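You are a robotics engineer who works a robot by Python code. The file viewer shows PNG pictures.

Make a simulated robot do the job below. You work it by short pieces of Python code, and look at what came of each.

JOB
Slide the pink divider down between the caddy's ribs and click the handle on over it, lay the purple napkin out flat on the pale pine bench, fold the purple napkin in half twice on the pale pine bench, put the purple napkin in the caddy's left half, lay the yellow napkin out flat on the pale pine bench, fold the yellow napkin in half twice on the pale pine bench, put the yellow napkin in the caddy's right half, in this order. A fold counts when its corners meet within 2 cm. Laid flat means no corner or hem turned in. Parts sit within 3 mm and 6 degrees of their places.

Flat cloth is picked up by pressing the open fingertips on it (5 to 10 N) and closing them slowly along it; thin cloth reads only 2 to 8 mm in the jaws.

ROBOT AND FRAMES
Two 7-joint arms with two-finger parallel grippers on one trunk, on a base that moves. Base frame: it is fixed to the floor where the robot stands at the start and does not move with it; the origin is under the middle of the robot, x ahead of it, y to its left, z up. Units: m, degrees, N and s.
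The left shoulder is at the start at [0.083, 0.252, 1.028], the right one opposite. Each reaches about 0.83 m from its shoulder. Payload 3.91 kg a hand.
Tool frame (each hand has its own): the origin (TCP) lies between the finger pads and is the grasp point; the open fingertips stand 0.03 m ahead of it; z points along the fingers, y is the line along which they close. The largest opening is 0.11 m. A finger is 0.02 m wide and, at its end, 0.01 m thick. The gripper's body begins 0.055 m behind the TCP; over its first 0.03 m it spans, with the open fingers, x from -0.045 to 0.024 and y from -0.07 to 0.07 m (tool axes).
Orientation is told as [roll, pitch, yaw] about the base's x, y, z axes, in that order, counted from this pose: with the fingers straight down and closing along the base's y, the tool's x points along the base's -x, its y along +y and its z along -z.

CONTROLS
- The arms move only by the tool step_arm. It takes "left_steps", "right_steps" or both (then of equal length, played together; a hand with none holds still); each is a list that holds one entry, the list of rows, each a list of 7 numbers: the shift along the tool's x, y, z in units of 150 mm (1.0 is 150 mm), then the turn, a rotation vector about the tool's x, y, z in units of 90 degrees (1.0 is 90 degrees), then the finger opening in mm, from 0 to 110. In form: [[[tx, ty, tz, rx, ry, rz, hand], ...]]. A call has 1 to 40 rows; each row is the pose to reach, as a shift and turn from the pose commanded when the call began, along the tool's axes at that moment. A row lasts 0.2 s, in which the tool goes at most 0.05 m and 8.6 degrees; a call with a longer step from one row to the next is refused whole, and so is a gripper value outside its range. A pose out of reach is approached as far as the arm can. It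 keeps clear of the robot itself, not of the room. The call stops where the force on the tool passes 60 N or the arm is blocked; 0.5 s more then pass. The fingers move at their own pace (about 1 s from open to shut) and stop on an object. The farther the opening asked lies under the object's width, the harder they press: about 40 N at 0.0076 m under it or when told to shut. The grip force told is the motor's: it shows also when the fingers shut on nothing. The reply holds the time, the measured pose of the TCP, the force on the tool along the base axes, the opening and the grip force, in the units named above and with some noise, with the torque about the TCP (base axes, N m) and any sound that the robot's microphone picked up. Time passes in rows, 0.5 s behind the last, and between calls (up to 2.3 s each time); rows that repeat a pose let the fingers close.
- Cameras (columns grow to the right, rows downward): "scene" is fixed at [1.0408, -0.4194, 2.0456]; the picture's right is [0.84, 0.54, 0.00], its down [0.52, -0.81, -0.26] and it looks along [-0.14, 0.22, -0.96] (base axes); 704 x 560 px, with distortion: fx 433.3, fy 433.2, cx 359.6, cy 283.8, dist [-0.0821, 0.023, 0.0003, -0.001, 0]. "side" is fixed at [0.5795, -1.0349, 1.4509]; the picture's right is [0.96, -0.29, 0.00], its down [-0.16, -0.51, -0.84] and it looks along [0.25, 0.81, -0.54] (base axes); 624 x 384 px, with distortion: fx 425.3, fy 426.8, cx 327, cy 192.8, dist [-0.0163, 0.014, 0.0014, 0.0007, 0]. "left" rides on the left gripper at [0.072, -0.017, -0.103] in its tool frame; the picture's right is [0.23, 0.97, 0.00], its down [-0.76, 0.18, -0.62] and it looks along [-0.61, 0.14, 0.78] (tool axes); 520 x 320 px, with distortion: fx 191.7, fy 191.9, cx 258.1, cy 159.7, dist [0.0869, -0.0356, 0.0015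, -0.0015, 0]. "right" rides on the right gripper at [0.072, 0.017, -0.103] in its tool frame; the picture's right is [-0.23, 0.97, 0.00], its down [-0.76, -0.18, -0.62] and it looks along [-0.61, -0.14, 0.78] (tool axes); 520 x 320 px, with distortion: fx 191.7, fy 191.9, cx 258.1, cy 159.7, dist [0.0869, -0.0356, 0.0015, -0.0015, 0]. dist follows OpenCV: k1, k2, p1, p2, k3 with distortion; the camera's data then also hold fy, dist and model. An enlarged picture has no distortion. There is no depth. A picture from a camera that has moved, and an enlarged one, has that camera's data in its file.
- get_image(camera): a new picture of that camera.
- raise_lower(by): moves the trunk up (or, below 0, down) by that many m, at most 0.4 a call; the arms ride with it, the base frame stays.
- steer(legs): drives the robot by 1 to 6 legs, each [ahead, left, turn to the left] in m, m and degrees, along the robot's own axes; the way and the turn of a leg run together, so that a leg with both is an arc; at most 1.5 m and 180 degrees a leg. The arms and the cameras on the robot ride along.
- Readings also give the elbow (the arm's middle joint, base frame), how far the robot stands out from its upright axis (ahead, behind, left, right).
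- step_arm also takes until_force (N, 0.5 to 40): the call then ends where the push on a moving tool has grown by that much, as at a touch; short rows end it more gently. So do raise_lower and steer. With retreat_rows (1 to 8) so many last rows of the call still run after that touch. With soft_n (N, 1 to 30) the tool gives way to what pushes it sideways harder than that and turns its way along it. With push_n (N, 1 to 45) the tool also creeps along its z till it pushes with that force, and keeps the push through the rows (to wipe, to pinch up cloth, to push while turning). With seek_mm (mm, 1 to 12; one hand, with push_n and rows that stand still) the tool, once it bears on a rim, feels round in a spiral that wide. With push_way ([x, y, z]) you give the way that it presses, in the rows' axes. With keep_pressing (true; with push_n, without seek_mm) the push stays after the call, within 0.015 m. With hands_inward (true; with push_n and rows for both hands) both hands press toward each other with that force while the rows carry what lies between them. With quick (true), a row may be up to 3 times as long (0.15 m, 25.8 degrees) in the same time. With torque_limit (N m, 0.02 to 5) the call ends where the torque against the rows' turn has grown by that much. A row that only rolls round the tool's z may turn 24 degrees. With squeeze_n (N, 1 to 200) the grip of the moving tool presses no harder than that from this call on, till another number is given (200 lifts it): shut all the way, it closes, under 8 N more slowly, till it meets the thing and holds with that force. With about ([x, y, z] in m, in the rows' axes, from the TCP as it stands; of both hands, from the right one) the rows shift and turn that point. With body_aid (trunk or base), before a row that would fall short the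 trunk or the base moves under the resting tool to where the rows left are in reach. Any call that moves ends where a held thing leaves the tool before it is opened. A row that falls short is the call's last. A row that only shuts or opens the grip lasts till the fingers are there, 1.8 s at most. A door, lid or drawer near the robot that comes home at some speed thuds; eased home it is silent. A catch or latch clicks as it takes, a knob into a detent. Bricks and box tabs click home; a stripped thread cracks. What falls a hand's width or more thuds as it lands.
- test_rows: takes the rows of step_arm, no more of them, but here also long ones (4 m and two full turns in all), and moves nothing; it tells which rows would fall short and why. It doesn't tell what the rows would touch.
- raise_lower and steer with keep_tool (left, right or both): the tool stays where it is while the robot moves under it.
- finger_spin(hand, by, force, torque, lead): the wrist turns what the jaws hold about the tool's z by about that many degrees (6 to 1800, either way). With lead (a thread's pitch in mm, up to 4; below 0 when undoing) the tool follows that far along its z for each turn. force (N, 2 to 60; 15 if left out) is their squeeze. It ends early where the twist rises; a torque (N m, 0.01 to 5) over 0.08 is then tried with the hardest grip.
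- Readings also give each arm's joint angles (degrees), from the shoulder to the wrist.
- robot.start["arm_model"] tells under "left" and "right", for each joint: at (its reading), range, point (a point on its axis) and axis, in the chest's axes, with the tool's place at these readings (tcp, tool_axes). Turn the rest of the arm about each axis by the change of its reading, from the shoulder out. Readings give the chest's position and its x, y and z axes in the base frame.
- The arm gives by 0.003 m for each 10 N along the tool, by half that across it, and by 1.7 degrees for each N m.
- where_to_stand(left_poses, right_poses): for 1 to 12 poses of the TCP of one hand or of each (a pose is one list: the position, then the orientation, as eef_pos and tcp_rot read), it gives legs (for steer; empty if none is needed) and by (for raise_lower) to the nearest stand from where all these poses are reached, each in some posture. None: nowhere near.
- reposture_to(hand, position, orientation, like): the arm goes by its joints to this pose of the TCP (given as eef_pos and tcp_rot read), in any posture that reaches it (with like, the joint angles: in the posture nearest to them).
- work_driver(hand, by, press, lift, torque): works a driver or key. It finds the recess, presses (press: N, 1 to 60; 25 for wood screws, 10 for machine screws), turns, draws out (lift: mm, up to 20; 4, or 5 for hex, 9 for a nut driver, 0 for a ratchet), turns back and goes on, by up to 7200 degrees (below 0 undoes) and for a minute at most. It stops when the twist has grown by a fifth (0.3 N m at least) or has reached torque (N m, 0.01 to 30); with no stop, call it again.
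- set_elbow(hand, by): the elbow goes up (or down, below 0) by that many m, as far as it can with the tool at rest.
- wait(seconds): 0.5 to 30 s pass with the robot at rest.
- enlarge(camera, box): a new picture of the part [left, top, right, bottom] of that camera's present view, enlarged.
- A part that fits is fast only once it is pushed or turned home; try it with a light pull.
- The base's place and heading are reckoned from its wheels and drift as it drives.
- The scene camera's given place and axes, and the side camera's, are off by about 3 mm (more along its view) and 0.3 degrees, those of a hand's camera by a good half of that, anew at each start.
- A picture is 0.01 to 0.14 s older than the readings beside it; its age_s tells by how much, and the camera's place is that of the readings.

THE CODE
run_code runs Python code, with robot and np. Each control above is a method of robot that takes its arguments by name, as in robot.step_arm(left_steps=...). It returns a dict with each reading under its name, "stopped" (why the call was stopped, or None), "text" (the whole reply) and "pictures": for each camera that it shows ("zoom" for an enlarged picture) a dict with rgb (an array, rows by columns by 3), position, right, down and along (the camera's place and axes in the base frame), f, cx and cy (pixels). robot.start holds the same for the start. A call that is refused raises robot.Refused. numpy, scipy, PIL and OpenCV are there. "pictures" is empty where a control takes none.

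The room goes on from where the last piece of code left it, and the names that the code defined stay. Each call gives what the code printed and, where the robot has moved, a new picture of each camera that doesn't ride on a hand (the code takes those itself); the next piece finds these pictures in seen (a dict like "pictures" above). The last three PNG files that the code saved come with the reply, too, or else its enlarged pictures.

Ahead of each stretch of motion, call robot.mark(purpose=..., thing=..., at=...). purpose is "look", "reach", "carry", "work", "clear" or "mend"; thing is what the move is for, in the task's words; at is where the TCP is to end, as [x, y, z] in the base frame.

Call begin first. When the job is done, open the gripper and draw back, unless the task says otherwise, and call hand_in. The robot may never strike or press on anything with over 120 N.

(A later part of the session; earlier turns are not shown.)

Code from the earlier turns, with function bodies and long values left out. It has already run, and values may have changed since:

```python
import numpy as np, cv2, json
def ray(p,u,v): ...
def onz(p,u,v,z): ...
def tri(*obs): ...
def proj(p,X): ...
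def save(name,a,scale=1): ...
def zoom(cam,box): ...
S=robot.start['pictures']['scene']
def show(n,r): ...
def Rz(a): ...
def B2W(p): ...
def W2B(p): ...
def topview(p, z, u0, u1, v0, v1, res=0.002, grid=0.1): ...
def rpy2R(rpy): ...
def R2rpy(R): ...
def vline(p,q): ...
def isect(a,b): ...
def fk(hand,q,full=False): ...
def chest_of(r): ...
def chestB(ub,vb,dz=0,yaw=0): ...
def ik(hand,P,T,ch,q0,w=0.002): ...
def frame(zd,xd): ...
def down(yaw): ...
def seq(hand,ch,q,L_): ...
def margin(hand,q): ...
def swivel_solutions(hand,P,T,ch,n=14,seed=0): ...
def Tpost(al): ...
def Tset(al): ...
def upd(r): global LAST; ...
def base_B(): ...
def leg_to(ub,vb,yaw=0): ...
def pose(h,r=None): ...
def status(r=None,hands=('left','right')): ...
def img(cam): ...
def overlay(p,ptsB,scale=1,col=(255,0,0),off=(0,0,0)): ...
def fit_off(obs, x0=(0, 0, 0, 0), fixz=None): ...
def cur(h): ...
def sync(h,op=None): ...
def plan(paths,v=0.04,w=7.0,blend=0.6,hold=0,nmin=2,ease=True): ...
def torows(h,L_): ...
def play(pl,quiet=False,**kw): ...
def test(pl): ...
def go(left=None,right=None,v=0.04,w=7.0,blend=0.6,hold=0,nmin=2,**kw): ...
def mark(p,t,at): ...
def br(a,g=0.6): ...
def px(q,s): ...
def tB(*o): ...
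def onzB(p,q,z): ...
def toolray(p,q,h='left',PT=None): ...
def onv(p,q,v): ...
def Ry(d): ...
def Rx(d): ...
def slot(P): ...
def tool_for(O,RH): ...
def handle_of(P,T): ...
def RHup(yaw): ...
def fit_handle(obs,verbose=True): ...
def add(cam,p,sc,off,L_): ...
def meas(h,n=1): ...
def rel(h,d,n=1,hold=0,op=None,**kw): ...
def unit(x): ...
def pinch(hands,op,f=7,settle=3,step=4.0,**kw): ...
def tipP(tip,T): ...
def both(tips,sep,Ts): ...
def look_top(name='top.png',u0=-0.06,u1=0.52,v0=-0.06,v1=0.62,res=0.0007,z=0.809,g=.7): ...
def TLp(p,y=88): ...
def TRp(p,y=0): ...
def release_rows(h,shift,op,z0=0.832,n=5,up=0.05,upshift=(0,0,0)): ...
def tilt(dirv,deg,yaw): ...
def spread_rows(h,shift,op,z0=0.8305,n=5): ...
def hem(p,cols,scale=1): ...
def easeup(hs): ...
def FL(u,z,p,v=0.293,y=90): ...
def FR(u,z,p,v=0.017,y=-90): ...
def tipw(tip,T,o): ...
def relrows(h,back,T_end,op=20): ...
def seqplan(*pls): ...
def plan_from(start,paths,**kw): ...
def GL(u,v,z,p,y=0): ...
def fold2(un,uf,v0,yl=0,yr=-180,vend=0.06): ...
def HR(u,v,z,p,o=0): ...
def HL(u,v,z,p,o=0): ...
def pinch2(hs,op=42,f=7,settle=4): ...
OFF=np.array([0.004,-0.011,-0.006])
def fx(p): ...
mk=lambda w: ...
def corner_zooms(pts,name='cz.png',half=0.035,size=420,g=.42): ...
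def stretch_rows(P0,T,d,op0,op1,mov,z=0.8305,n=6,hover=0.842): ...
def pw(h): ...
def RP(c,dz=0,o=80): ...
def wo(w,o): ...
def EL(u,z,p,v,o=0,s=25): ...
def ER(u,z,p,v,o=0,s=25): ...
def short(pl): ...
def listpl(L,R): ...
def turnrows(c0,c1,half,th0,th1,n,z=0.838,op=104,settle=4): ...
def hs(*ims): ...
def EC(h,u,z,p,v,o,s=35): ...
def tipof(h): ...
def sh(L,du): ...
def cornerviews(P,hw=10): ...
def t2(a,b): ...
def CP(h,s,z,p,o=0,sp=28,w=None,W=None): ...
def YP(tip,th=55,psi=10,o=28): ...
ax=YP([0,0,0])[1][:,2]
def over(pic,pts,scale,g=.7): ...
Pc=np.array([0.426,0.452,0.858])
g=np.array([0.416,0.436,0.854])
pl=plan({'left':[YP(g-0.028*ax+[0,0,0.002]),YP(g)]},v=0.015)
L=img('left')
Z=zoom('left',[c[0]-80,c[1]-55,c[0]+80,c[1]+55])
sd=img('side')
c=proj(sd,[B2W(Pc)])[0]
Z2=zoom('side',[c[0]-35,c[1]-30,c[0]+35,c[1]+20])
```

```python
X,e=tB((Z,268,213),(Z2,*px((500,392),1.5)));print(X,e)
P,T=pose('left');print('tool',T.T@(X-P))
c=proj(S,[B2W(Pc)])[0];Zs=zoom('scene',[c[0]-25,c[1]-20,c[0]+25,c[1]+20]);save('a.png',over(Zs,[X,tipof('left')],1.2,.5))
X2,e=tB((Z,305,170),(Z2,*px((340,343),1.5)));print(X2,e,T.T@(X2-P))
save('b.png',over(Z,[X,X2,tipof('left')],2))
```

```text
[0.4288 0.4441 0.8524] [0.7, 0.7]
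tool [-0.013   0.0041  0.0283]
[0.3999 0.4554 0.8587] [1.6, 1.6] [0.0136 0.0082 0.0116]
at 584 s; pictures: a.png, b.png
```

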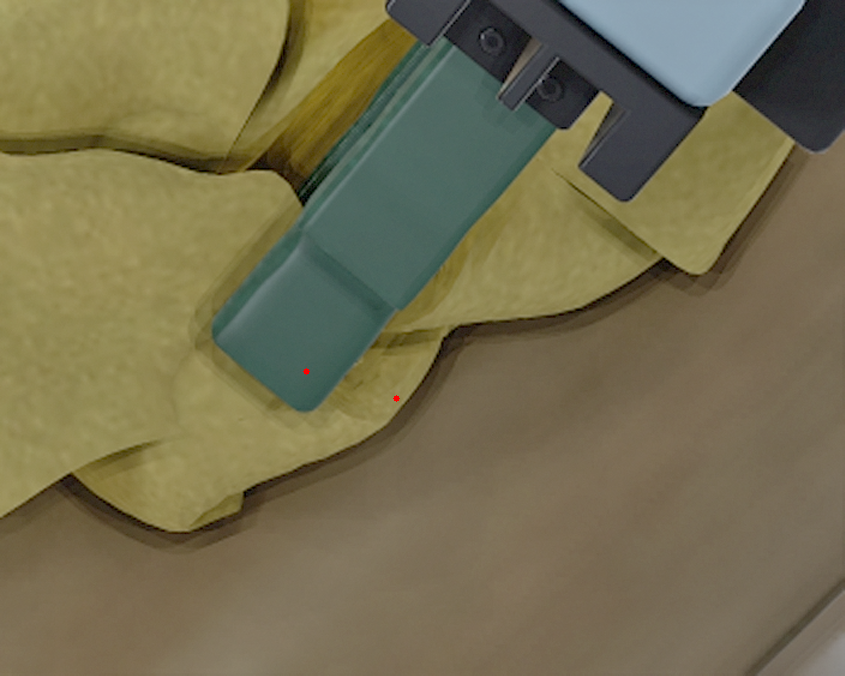

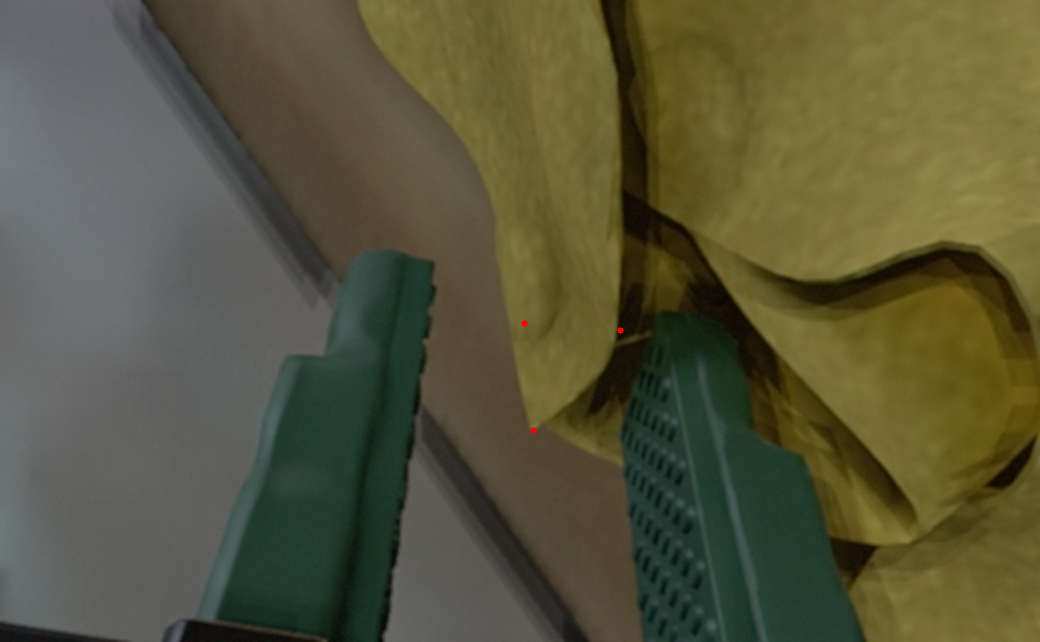

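```python
for th,psi in ((60,0),(60,-5),(62,3),(58,5)):
    g2=np.array([0.419,0.428,0.853])
    pl=plan({'left':[YP(g2,th,psi,18)]},v=0.006,w=3)
    T=YP(g2,th,psi)[1]
    print(th,psi,short(pl),len(pl['left']),np.round(T.T@(X-YP(g2,th,psi)[0]),4),np.round(T.T@(X2-YP(g2,th,psi)[0]),4),'wrist',np.round(g2-0.27*T[:,2],3))
```

```text
60 0 OK 6 [-0.0098  0.0086  0.0163] [0.0191 0.0087 0.0034] wrist [0.419 0.662 0.988]
60 -5 left hand: row 7, 8 (row 7: joint 7 at its end ; short by 0.004 m and 3.0 degrees 8 [-0.0083  0.0089  0.0156] [0.0214 0.0079 0.005 ] wrist [0.439 0.661 0.988]
62 3 OK 6 [-0.0106  0.0078  0.0165] [0.0177 0.0083 0.0023] wrist [0.407 0.666 0.98 ]
58 5 OK 4 [-0.0112  0.0085  0.0174] [0.0167 0.0105 0.0024] wrist [0.399 0.656 0.996]
at 584 s; pictures: scene, side
```

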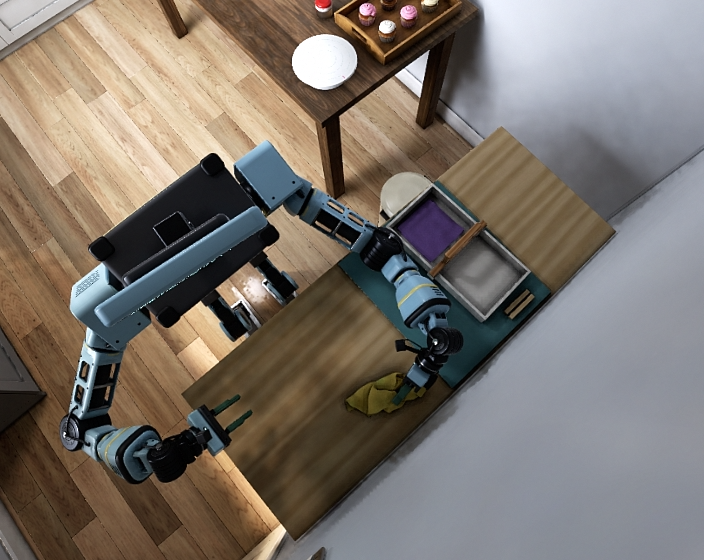

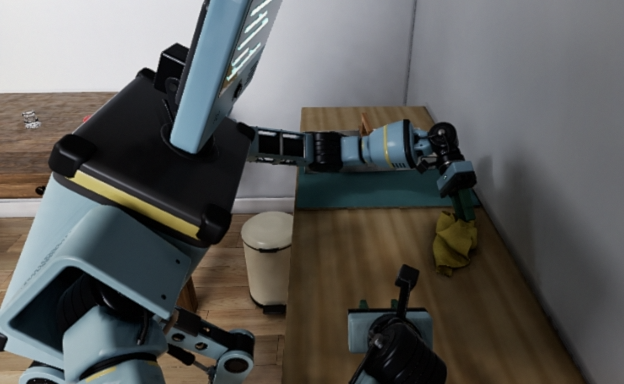

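```python
g2=np.array([0.420,0.429,0.852])
mark('reach','yellow napkin',YP(g2,58,3)[0])
pl=plan({'left':[YP(g2,58,3,24)]},v=0.006,w=3)
pl['left']+=[YP(g2,58,3,o) for o in (18,12,6,0,0)]
play(pl)
L=img('left');c=proj(L,[B2W(g2)])[0];Z=zoom('left',[c[0]-80,c[1]-55,c[0]+80,c[1]+55]);save('a.png',br(Z['rgb'],.6),2)
sd=img('side');c=proj(sd,[B2W(Pc)])[0];Z2=zoom('side',[c[0]-35,c[1]-30,c[0]+35,c[1]+20]);save('b.png',br(Z2['rgb'],.5),1.5)
```

```text
left [0.4182 0.4569 0.8678] [-57.8   0.    3.1] F [-1.1 -0.  -0.1] M [ 0.01 -0.01  0.  ] open 0.0016 grip 38.3 q [ 104.   19.  -40.   41.  -79.   85. -165.] elb [0.1  0.65 0.94]
stopped None base [-0.287  0.304  0.337] chest [-0.22   0.303  1.036] t 587.1
["left joints allow a turn about the tool's z of: [0.0, -340.0]"]
at 587 s; pictures: scene, side, a.png, b.png
```

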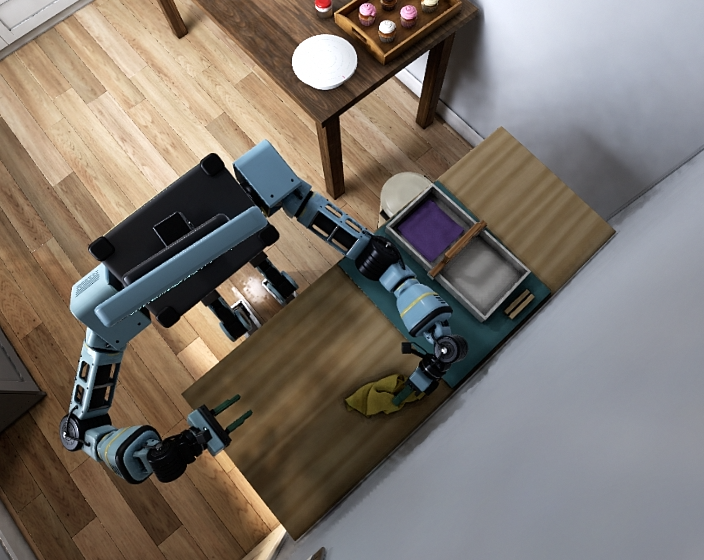

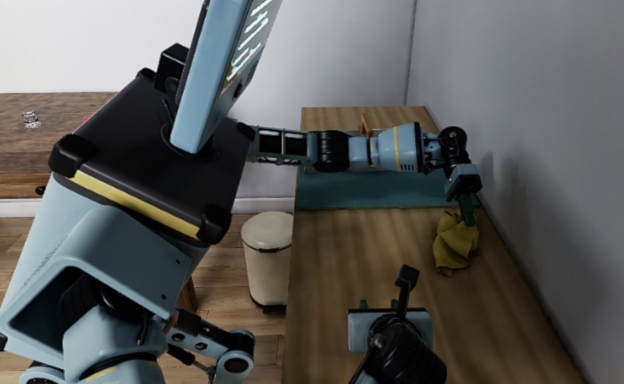

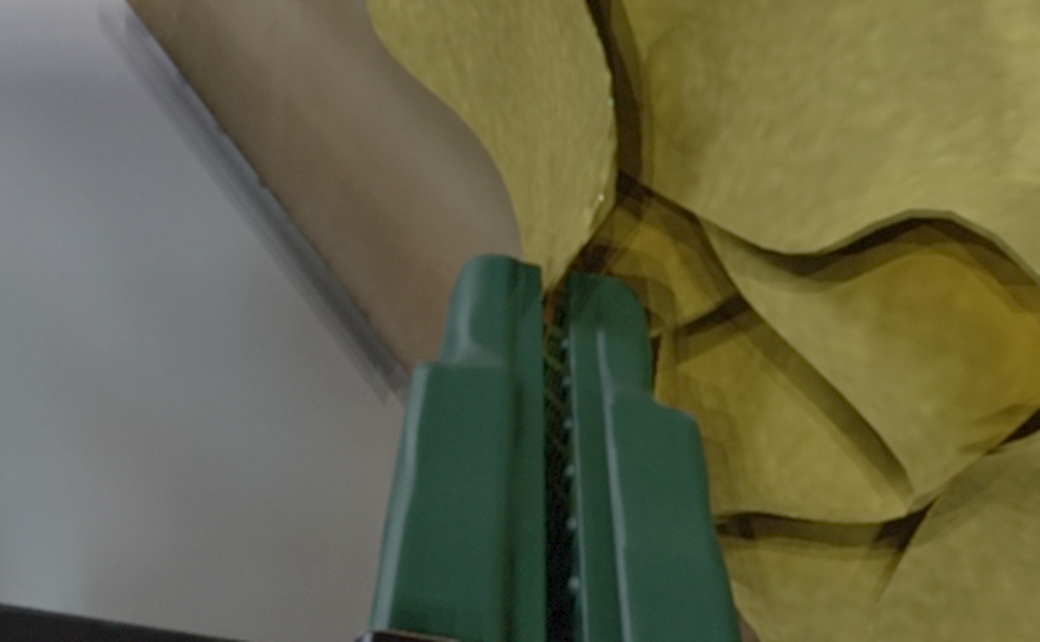

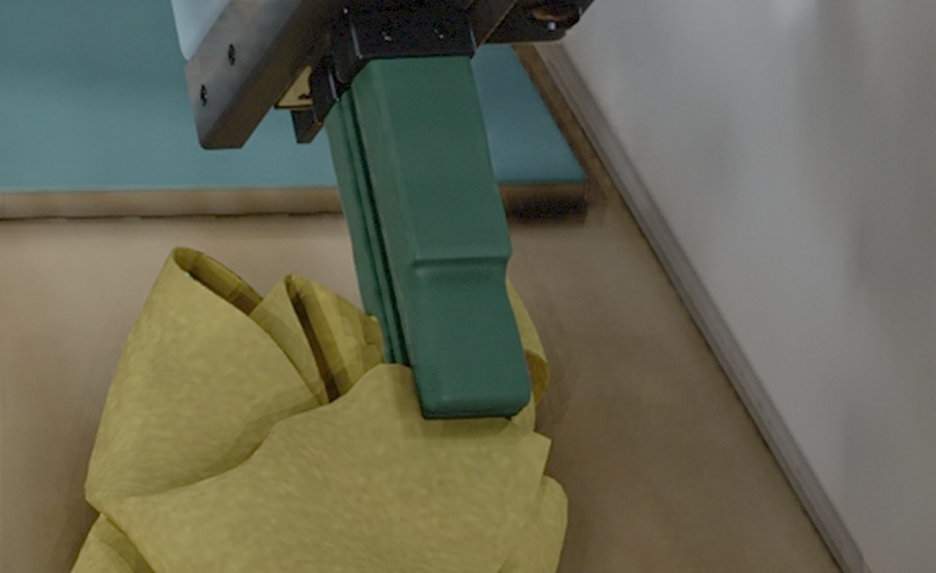

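```python
def YQ(tip,th,psi): return YP(tip,th,psi,0)
H=FL(0.27,1.235,-62,v=0.42)
print(np.round(H[1]-YQ([0,0,0],62,90)[1],3))
way=[YQ([0.412,0.425,0.885],58,9),YQ([0.385,0.42,0.96],59,25)]
way2=[YQ([0.33,0.42,1.09],60,56),H]
print(short(plan({'left':way+way2},v=0.03,w=6)))
mark('carry','yellow napkin',H[0])
go(left=way,v=0.022,w=5)
L=img('left');c=proj(L,[B2W(tipof('left'))])[0];Z=zoom('left',[c[0]-80,c[1]-55,c[0]+80,c[1]+55]);save('a.png',br(Z['rgb'],.6),2)
sd=img('side');c=proj(sd,[B2W(tipof('left'))])[0];Z2=zoom('side',[c[0]-45,c[1]-20,c[0]+45,c[1]+50]);save('b.png',br(Z2['rgb'],.5),1.5)
```

```text
[[ 0.  0.  0.]
 [ 0.  0.  0.]
 [-0.  0.  0.]]
OK
left [0.373  0.4463 0.9767] [-59.1   0.1  24.8] F [ 0.1 -0.4  0.6] M [ 0.03 -0.02 -0.01] open 0.0016 grip 39.0 q [  99.   32.  -38.   85.  -91.   70. -118.] elb [0.07 0.72 0.92]
stopped None base [-0.287  0.304  0.337] chest [-0.219  0.303  1.035] t 589.2
["left joints allow a turn about the tool's z of: [50.0, -290.0]"]
at 589 s; pictures: scene, side, a.png, b.png
```

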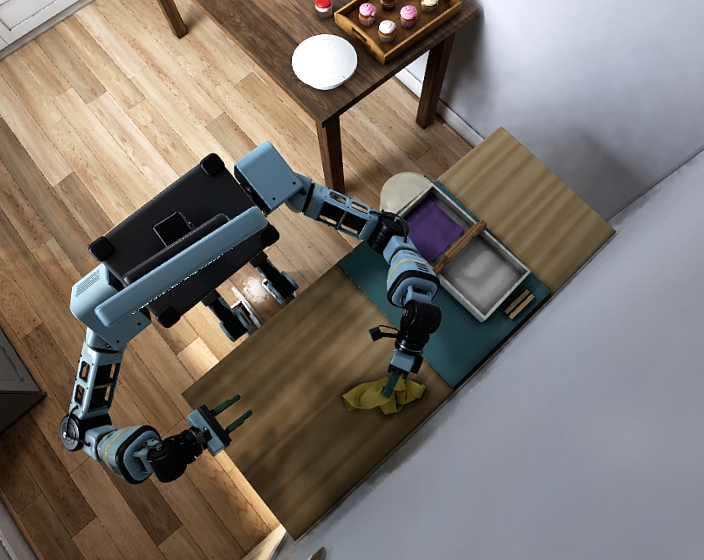

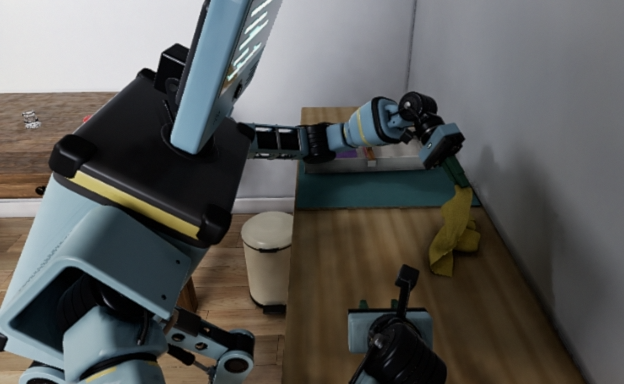

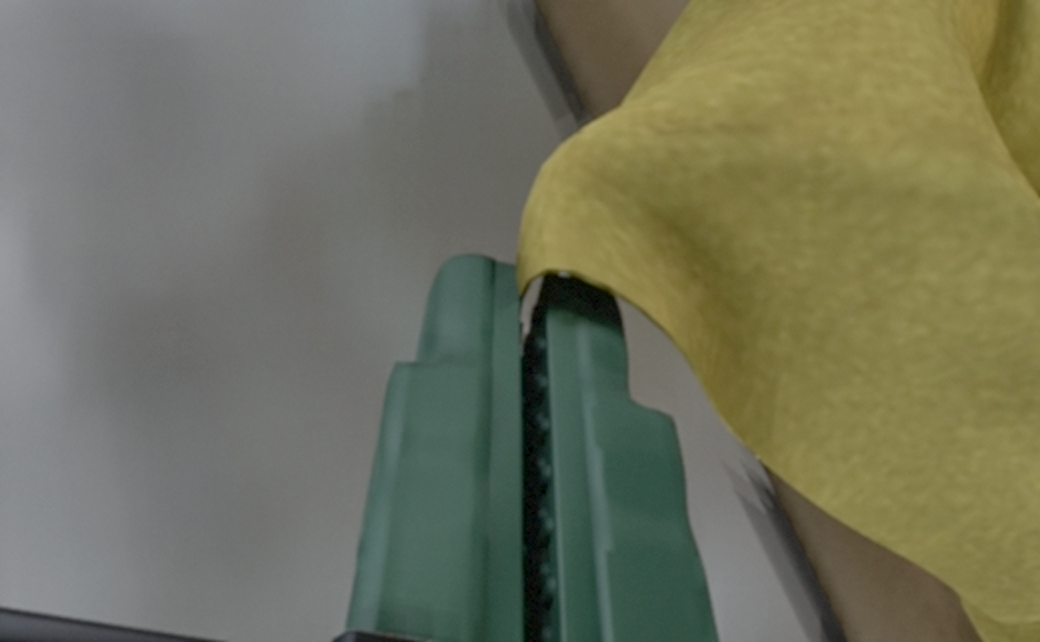

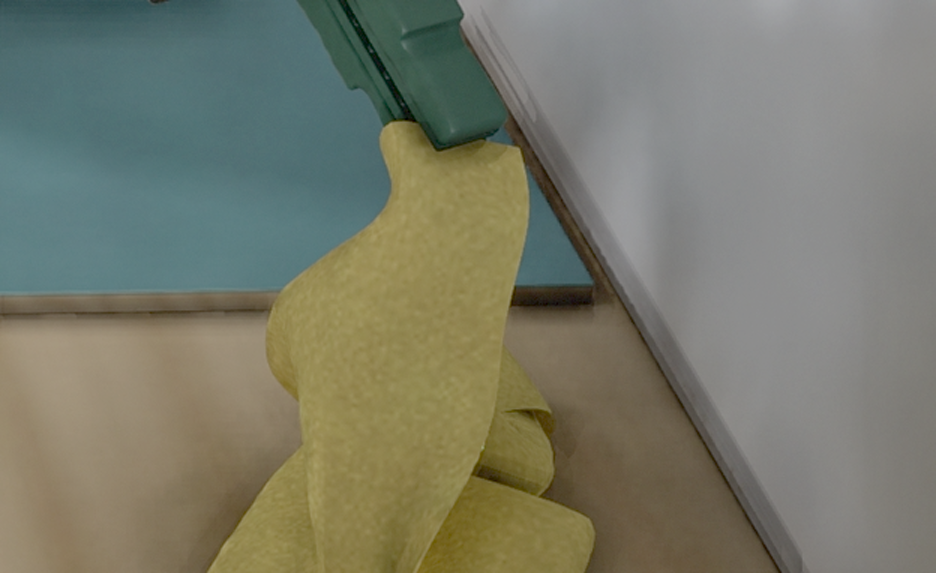

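```python
go(left=way2,v=0.03,w=6,hold=2)
L=img('left');R=img('right')
sd=img('side');c=proj(sd,[B2W([0.27,0.42,1.03])])[0];Z2=zoom('side',[c[0]-100,c[1]-75,c[0]+100,c[1]+85]);save('b.png',br(Z2['rgb'],.5),2)
save('a.png',br(R['rgb'],.6),2);save('c.png',br(L['rgb'],.6),2)
```

```text
left [0.2447 0.4223 1.2501] [-62.1   0.2  90. ] F [-0.3  0.2 -0.2] M [ 0.04 -0.02  0.  ] open 0.0016 grip 38.6 q [ 150.   26.  -61.  104. -120.  106.  -25.] elb [0.06 0.68 1.17]
stopped None base [-0.287  0.304  0.337] chest [-0.22   0.303  1.036] t 592.5
["left joints allow a turn about the tool's z of: [150.0, -200.0]"]
at 595 s; pictures: scene, side, b.png, a.png, c.png
```

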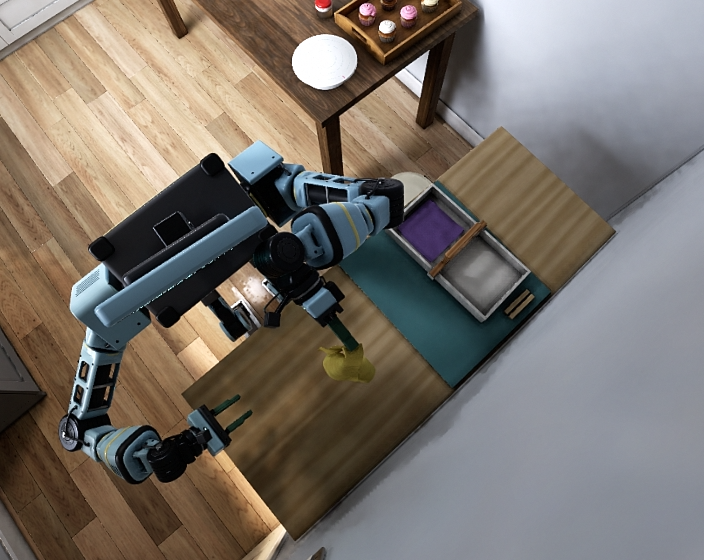

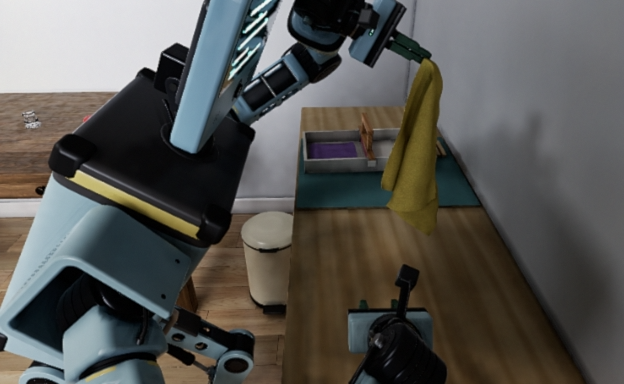

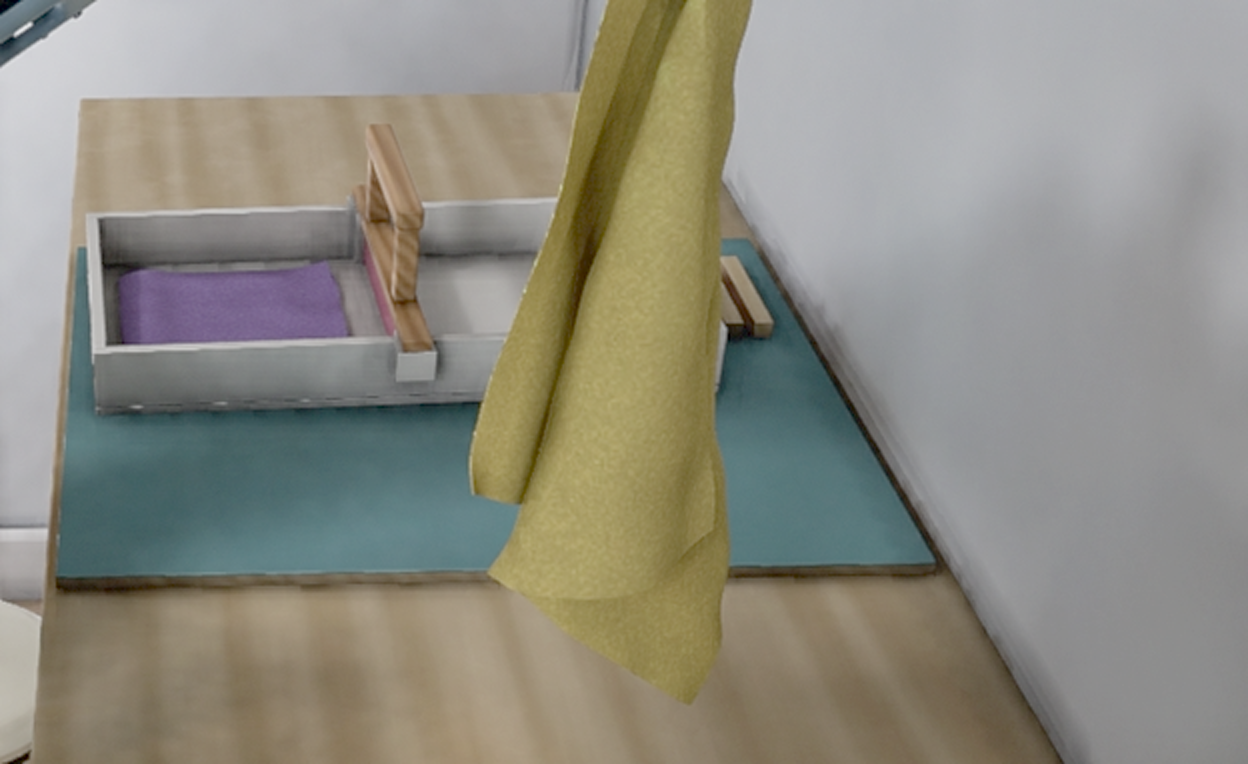

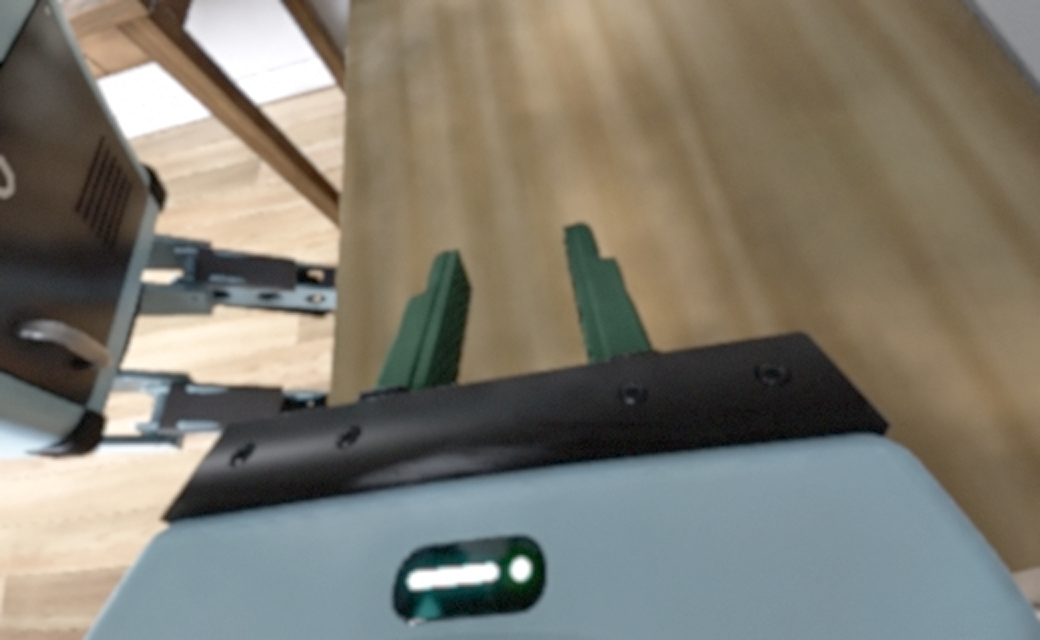

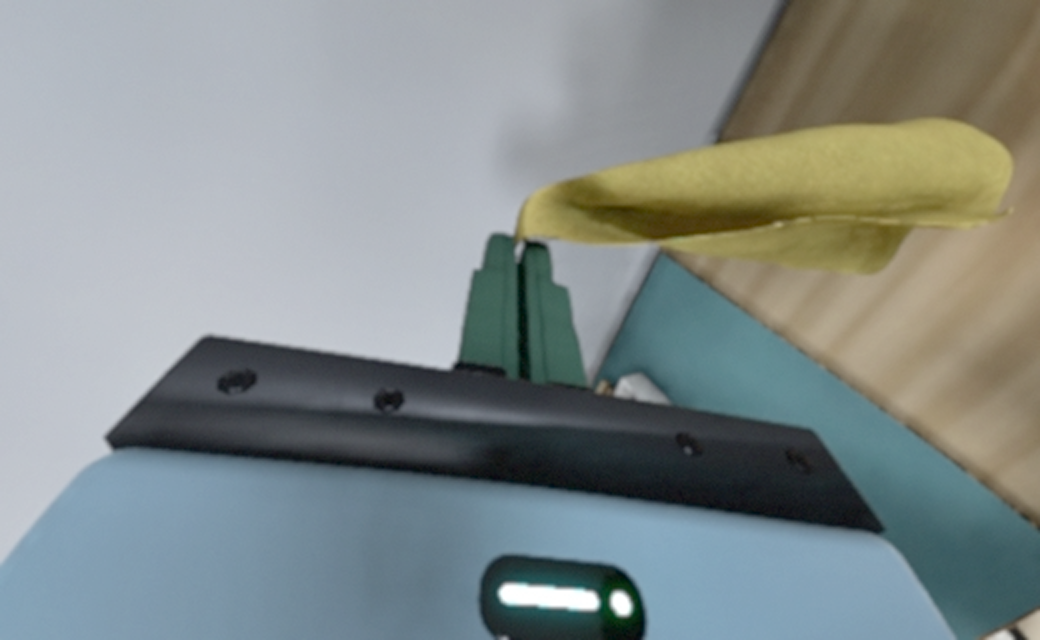

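```python
Zd=zoom('side',[365,140,465,240]);save('a.png',br(Zd['rgb'],.5),2.4)
Zs=zoom('scene',[305,330,390,398]);save('b.png',br(Zs['rgb'],.5),1.5)
Zl=zoom('left',[380,45,520,150]);save('c.png',br(Zl['rgb'],.6),2.2)
print(Zd['rgb'].shape,Zs['rgb'].shape,Zl['rgb'].shape)
```

```text
(382, 624, 3) (563, 704, 3) (321, 520, 3)
at 595 s; pictures: a.png, b.png, c.png
```

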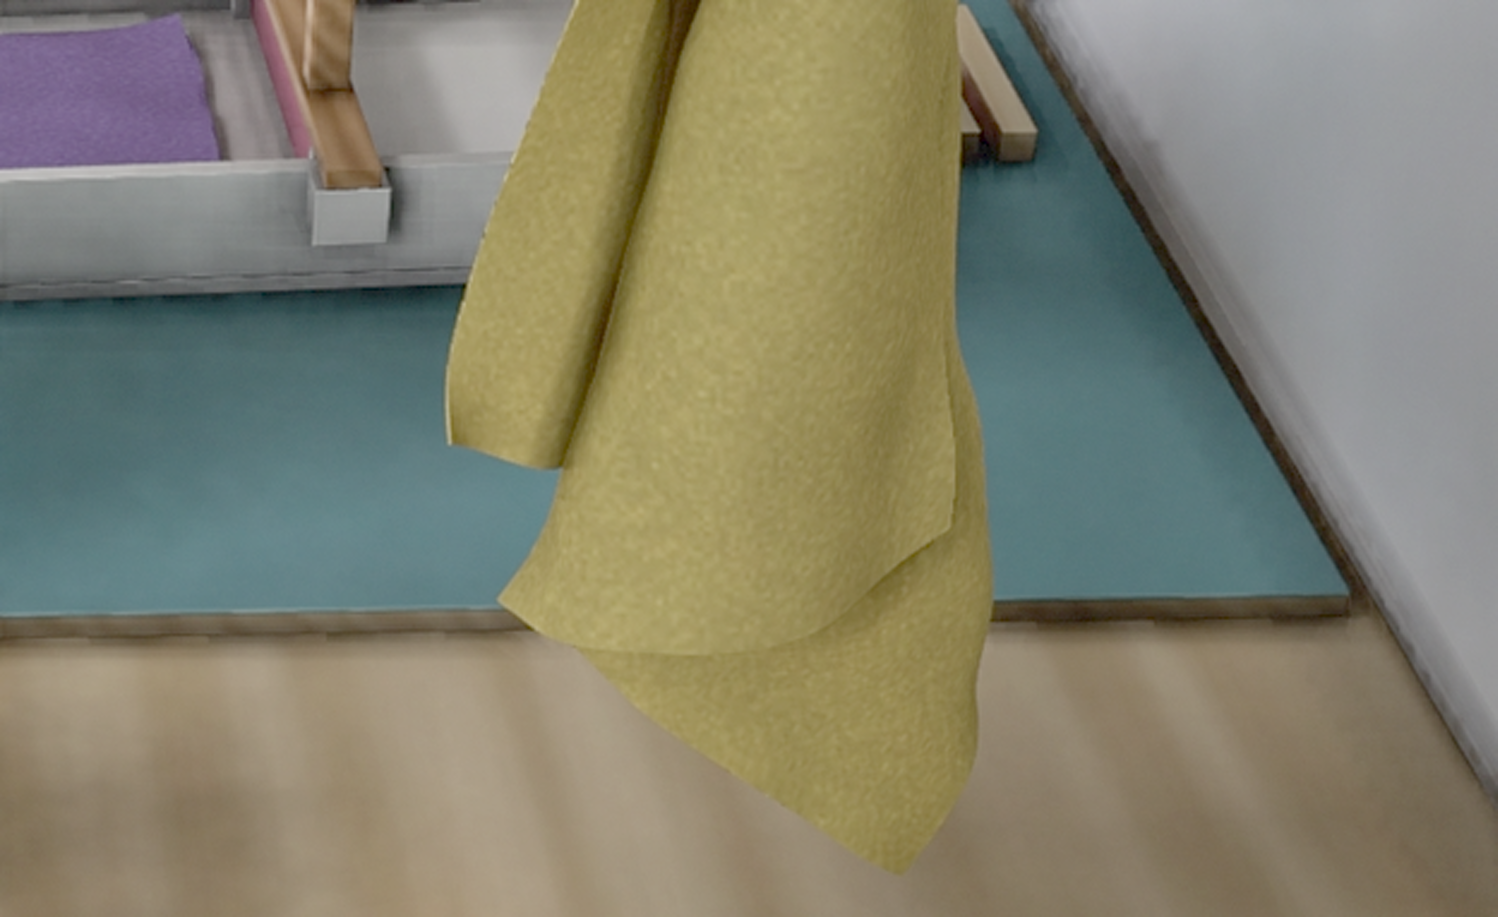

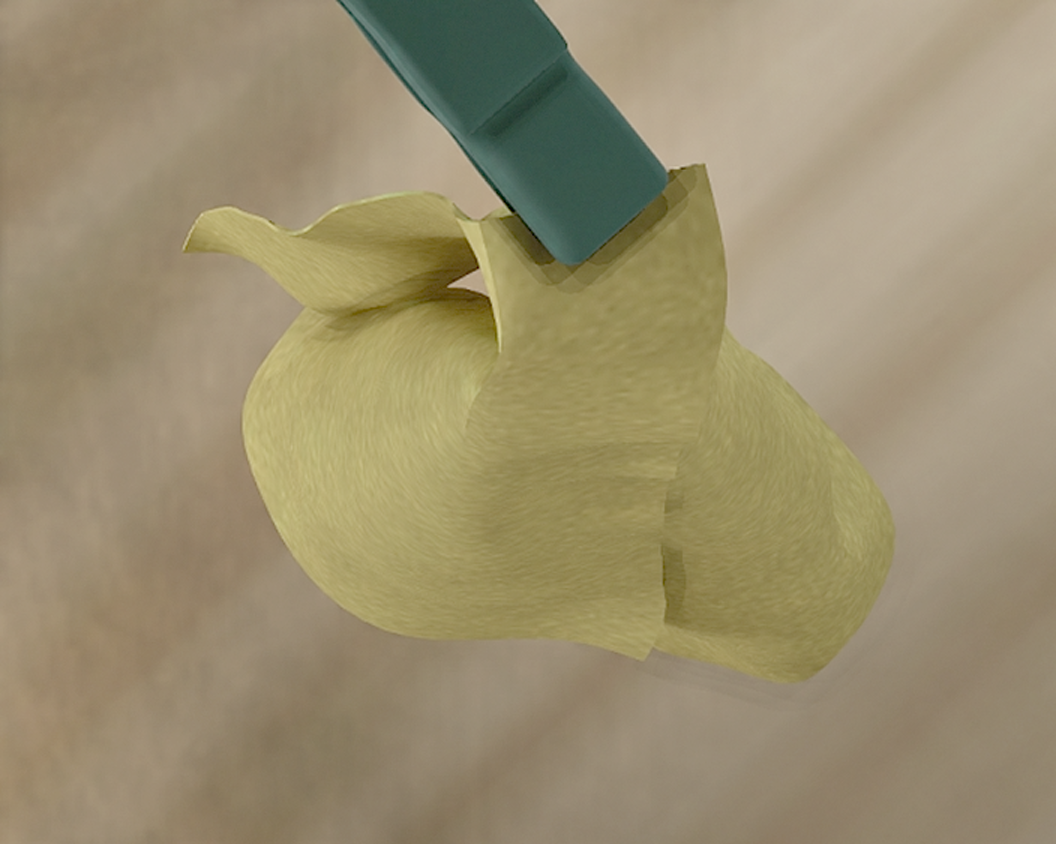

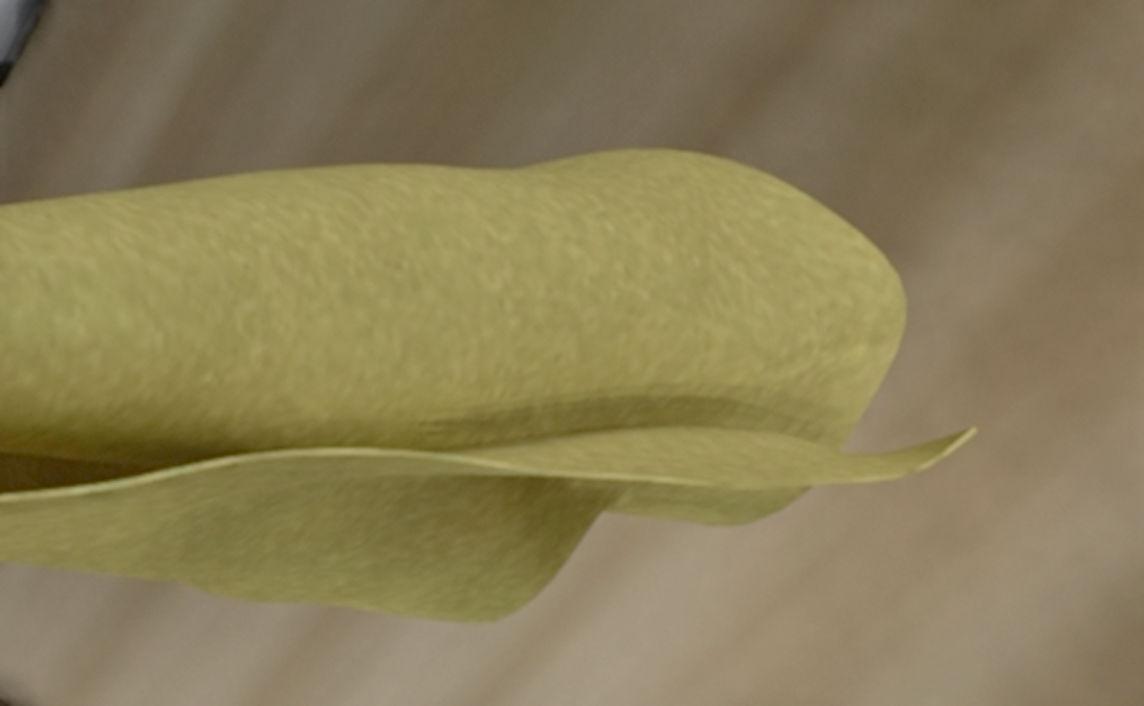

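```python
Rr,e=tB((Zd,*px((450,443),2.4)),(Zs,*px((182,251),1.5)));print('fixed',Rr,e)
print('side+left',tB((Zd,*px((450,443),2.4)),(Zl,*px((975,430),2.2))))
print('scene+left',tB((Zs,*px((182,251),1.5)),(Zl,*px((975,430),2.2))))
# hem A points by epipolar search
def epi(p1,q1,p2,curve):
    best=None
    C=np.array(curve,float);t=np.linspace(0,len(C)-1,400)
    for x,y in zip(np.interp(t,range(len(C)),C[:,0]),np.interp(t,range(len(C)),C[:,1])):
        X,e=tB((p1,*q1),(p2,x,y))
        if best is None or e[0]<best[1]: best=(X,e[0],(round(x),round(y)))
    return best
hemS=[px(q,1.5) for q in [(182,251),(200,213),(228,207),(265,220),(298,235),(335,207),(380,196),(430,192),(455,205)]]
for q in [(448,375),(466,285),(490,220),(520,140),(560,40)]:
    print(q,epi(Zd,px(q,2.4),Zs,hemS))
hem2=[px(q,1.5) for q in [(182,251),(225,255),(262,272),(300,305),(330,316)]]
for q in [(480,450),(510,460),(545,468)]:
    print(q,epi(Zd,px(q,2.4),Zs,hem2))
print('corner P',tB((Zs,*px((705,163),1.5)),(Zs,0,0)) if False else '')
# finger offsets
P,T=pose('left');tip=P+0.03*T[:,2]
cs=[tip+sx*0.01*T[:,0]-0.011*T[:,1] for sx in (-1,1)]
save('b.png',over(Zs,cs+[Rr],1.5,.5))
Zd2=zoom('side',[395,35,455,75]);save('a.png',over(Zd2,cs,1.5,.5))
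```

```text
fixed [0.1942 0.3708 0.9987] [2.1, 2.1]
side+left (array([0.1973, 0.369 , 0.9992]), [1.3, 1.3])
scene+left (array([0.1957, 0.3693, 1.0203]), [1.9, 1.9])
(448, 375) (array([0.1973, 0.386 , 1.0063]), 0.0, (169, 144))
(466, 285) (array([0.1972, 0.3722, 1.037 ]), 0.0, (123, 163))
(490, 220) (array([0.2035, 0.3856, 1.0455]), 0.0, (171, 145))
(520, 140) (array([0.2086, 0.3864, 1.0644]), 0.0, (180, 148))
(560, 40) (array([0.2154, 0.3875, 1.0874]), 0.0, (193, 154))
(480, 450) (array([0.2048, 0.3806, 0.99  ]), 0.0, (175, 182))
(510, 460) (array([0.2119, 0.3817, 0.9866]), 0.0, (195, 199))
(545, 468) (array([0.2198, 0.3848, 0.9826]), 0.8, (220, 210))
corner P
at 595 s; pictures: b.png, a.png
```

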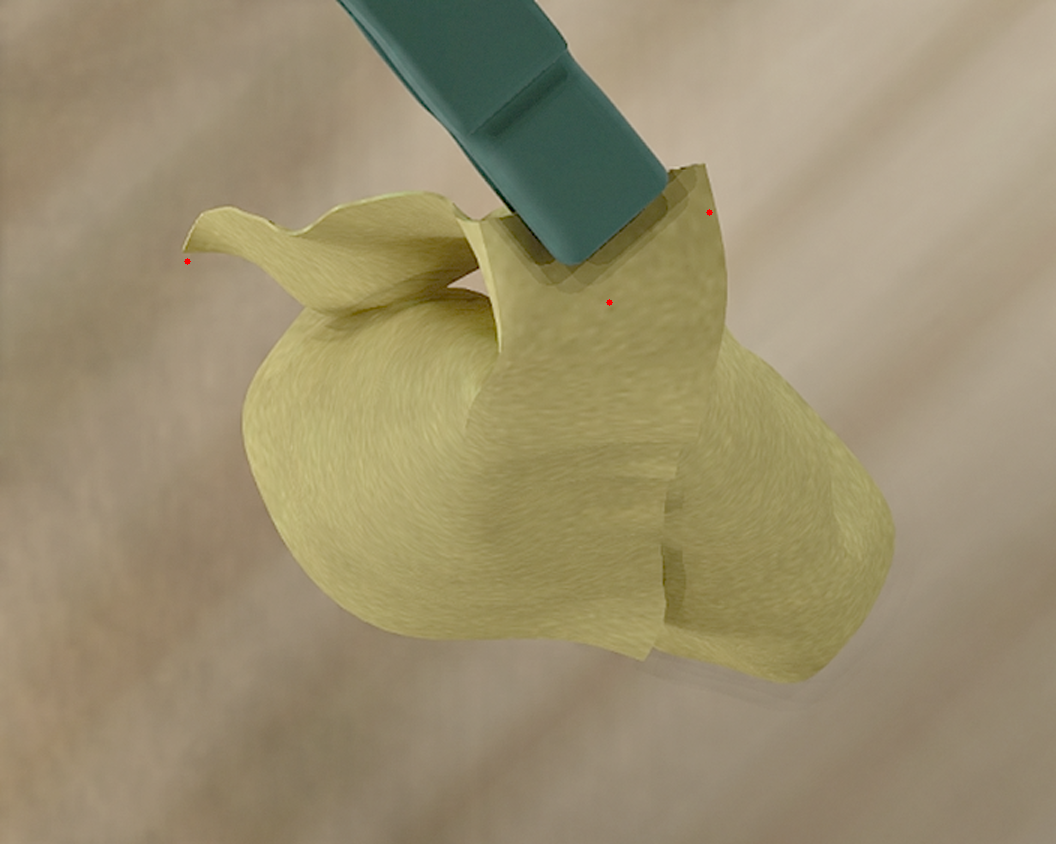

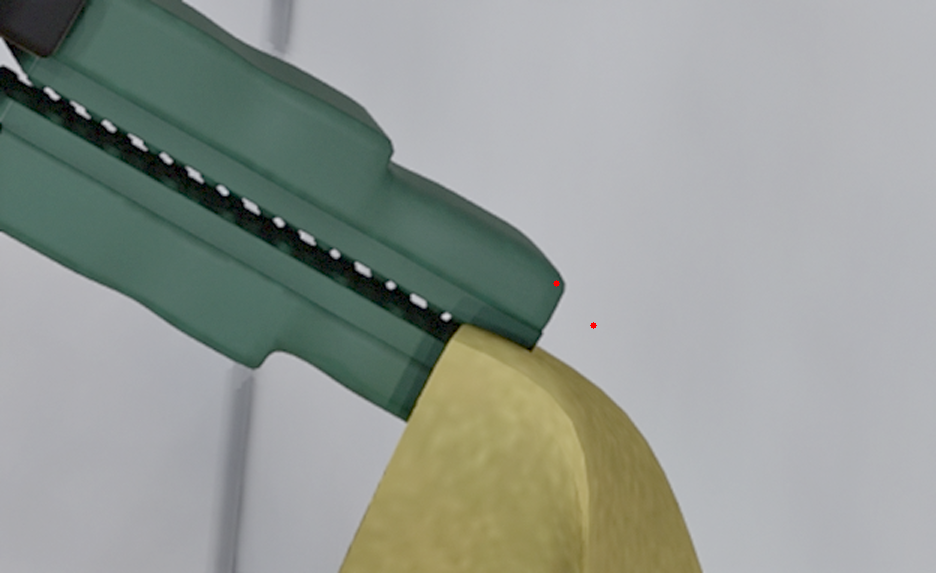

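```python
def RG(tip,hd=58,el=0,o=26):
    T=Rz(np.radians(hd-90))@Rx(90+el)@down(-90);return (tipP(tip,T),T,o)
Rc=np.array([0.198,0.370,0.999])
for hd,el in ((50,0),(58,0),(65,0),(58,-10),(65,-10),(72,-5)):
    T=RG(Rc,hd,el)[1];gg=Rc+0.014*T[:,2]+0.007*T[:,0]
    w_=[RG(gg-0.06*T[:,2],hd,el,30),RG(gg,hd,el)]
    print(hd,el,short(plan({'right':w_},v=0.035,w=6)))
```

```text
50 0 OK
58 0 OK
65 0 OK
58 -10 OK
65 -10 OK
72 -5 OK
at 595 s; pictures: scene, side
```

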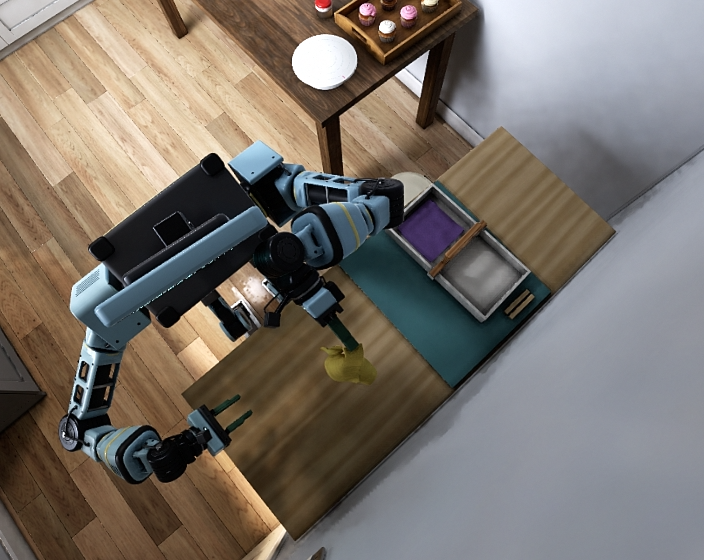

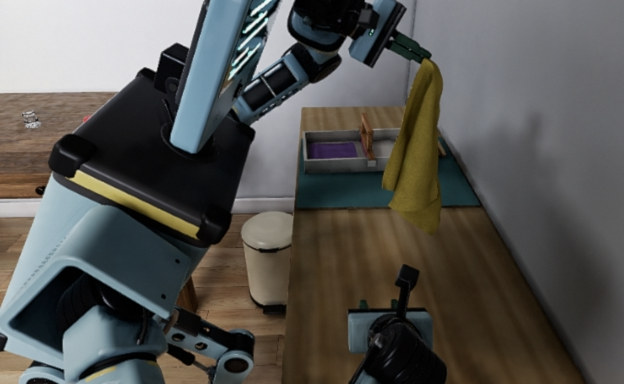

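```python
hd,el=52,0
T=RG(Rc,hd,el)[1];gg=Rc+0.015*T[:,2]+0.006*T[:,0]
mark('reach','yellow napkin',RG(gg,hd,el)[0])
go(right=[RG(gg-0.045*T[:,2],hd,el,28)],v=0.035,w=6,hold=1)
R=img('right');c=proj(R,[B2W(Rc)])[0];Zr=zoom('right',[c[0]-80,c[1]-55,c[0]+80,c[1]+55]);save('c.png',over(Zr,[Rc,gg],2))
Zd=zoom('side',[350,150,440,215]);save('a.png',over(Zd,[Rc],2,.5))
Zs=zoom('scene',[290,325,375,393]);save('b.png',over(Zs,[Rc],1.5,.5))
```

```text
right [0.1652 0.3032 1.0004] [  20.2   86.6 -104.4] F [ 0.5 -0.8  0. ] M [-0.02  0.    0.03] open 0.028 grip 0.1 q [  75.   28.  -42.  140. -149.   53.   28.] elb [ 0.01 -0.09  0.81]
stopped stopped in row 11 (right hand): the arm was blocked (forearm on something outside); the commanded pose is now the measured one base [-0.288  0.305  0.337] chest [-0.22   0.303  1.036] t 598.3
["right joints allow a turn about the tool's z of: [130.0, -230.0]", 'the right forearm leant on something, up to 46 N', 'stops so far: 1', 'stopped in row 11 (right hand): the arm was blocked (forearm on something outside); the commanded pose is now the measured one']
at 600 s; pictures: scene, side, c.png, a.png, b.png
```

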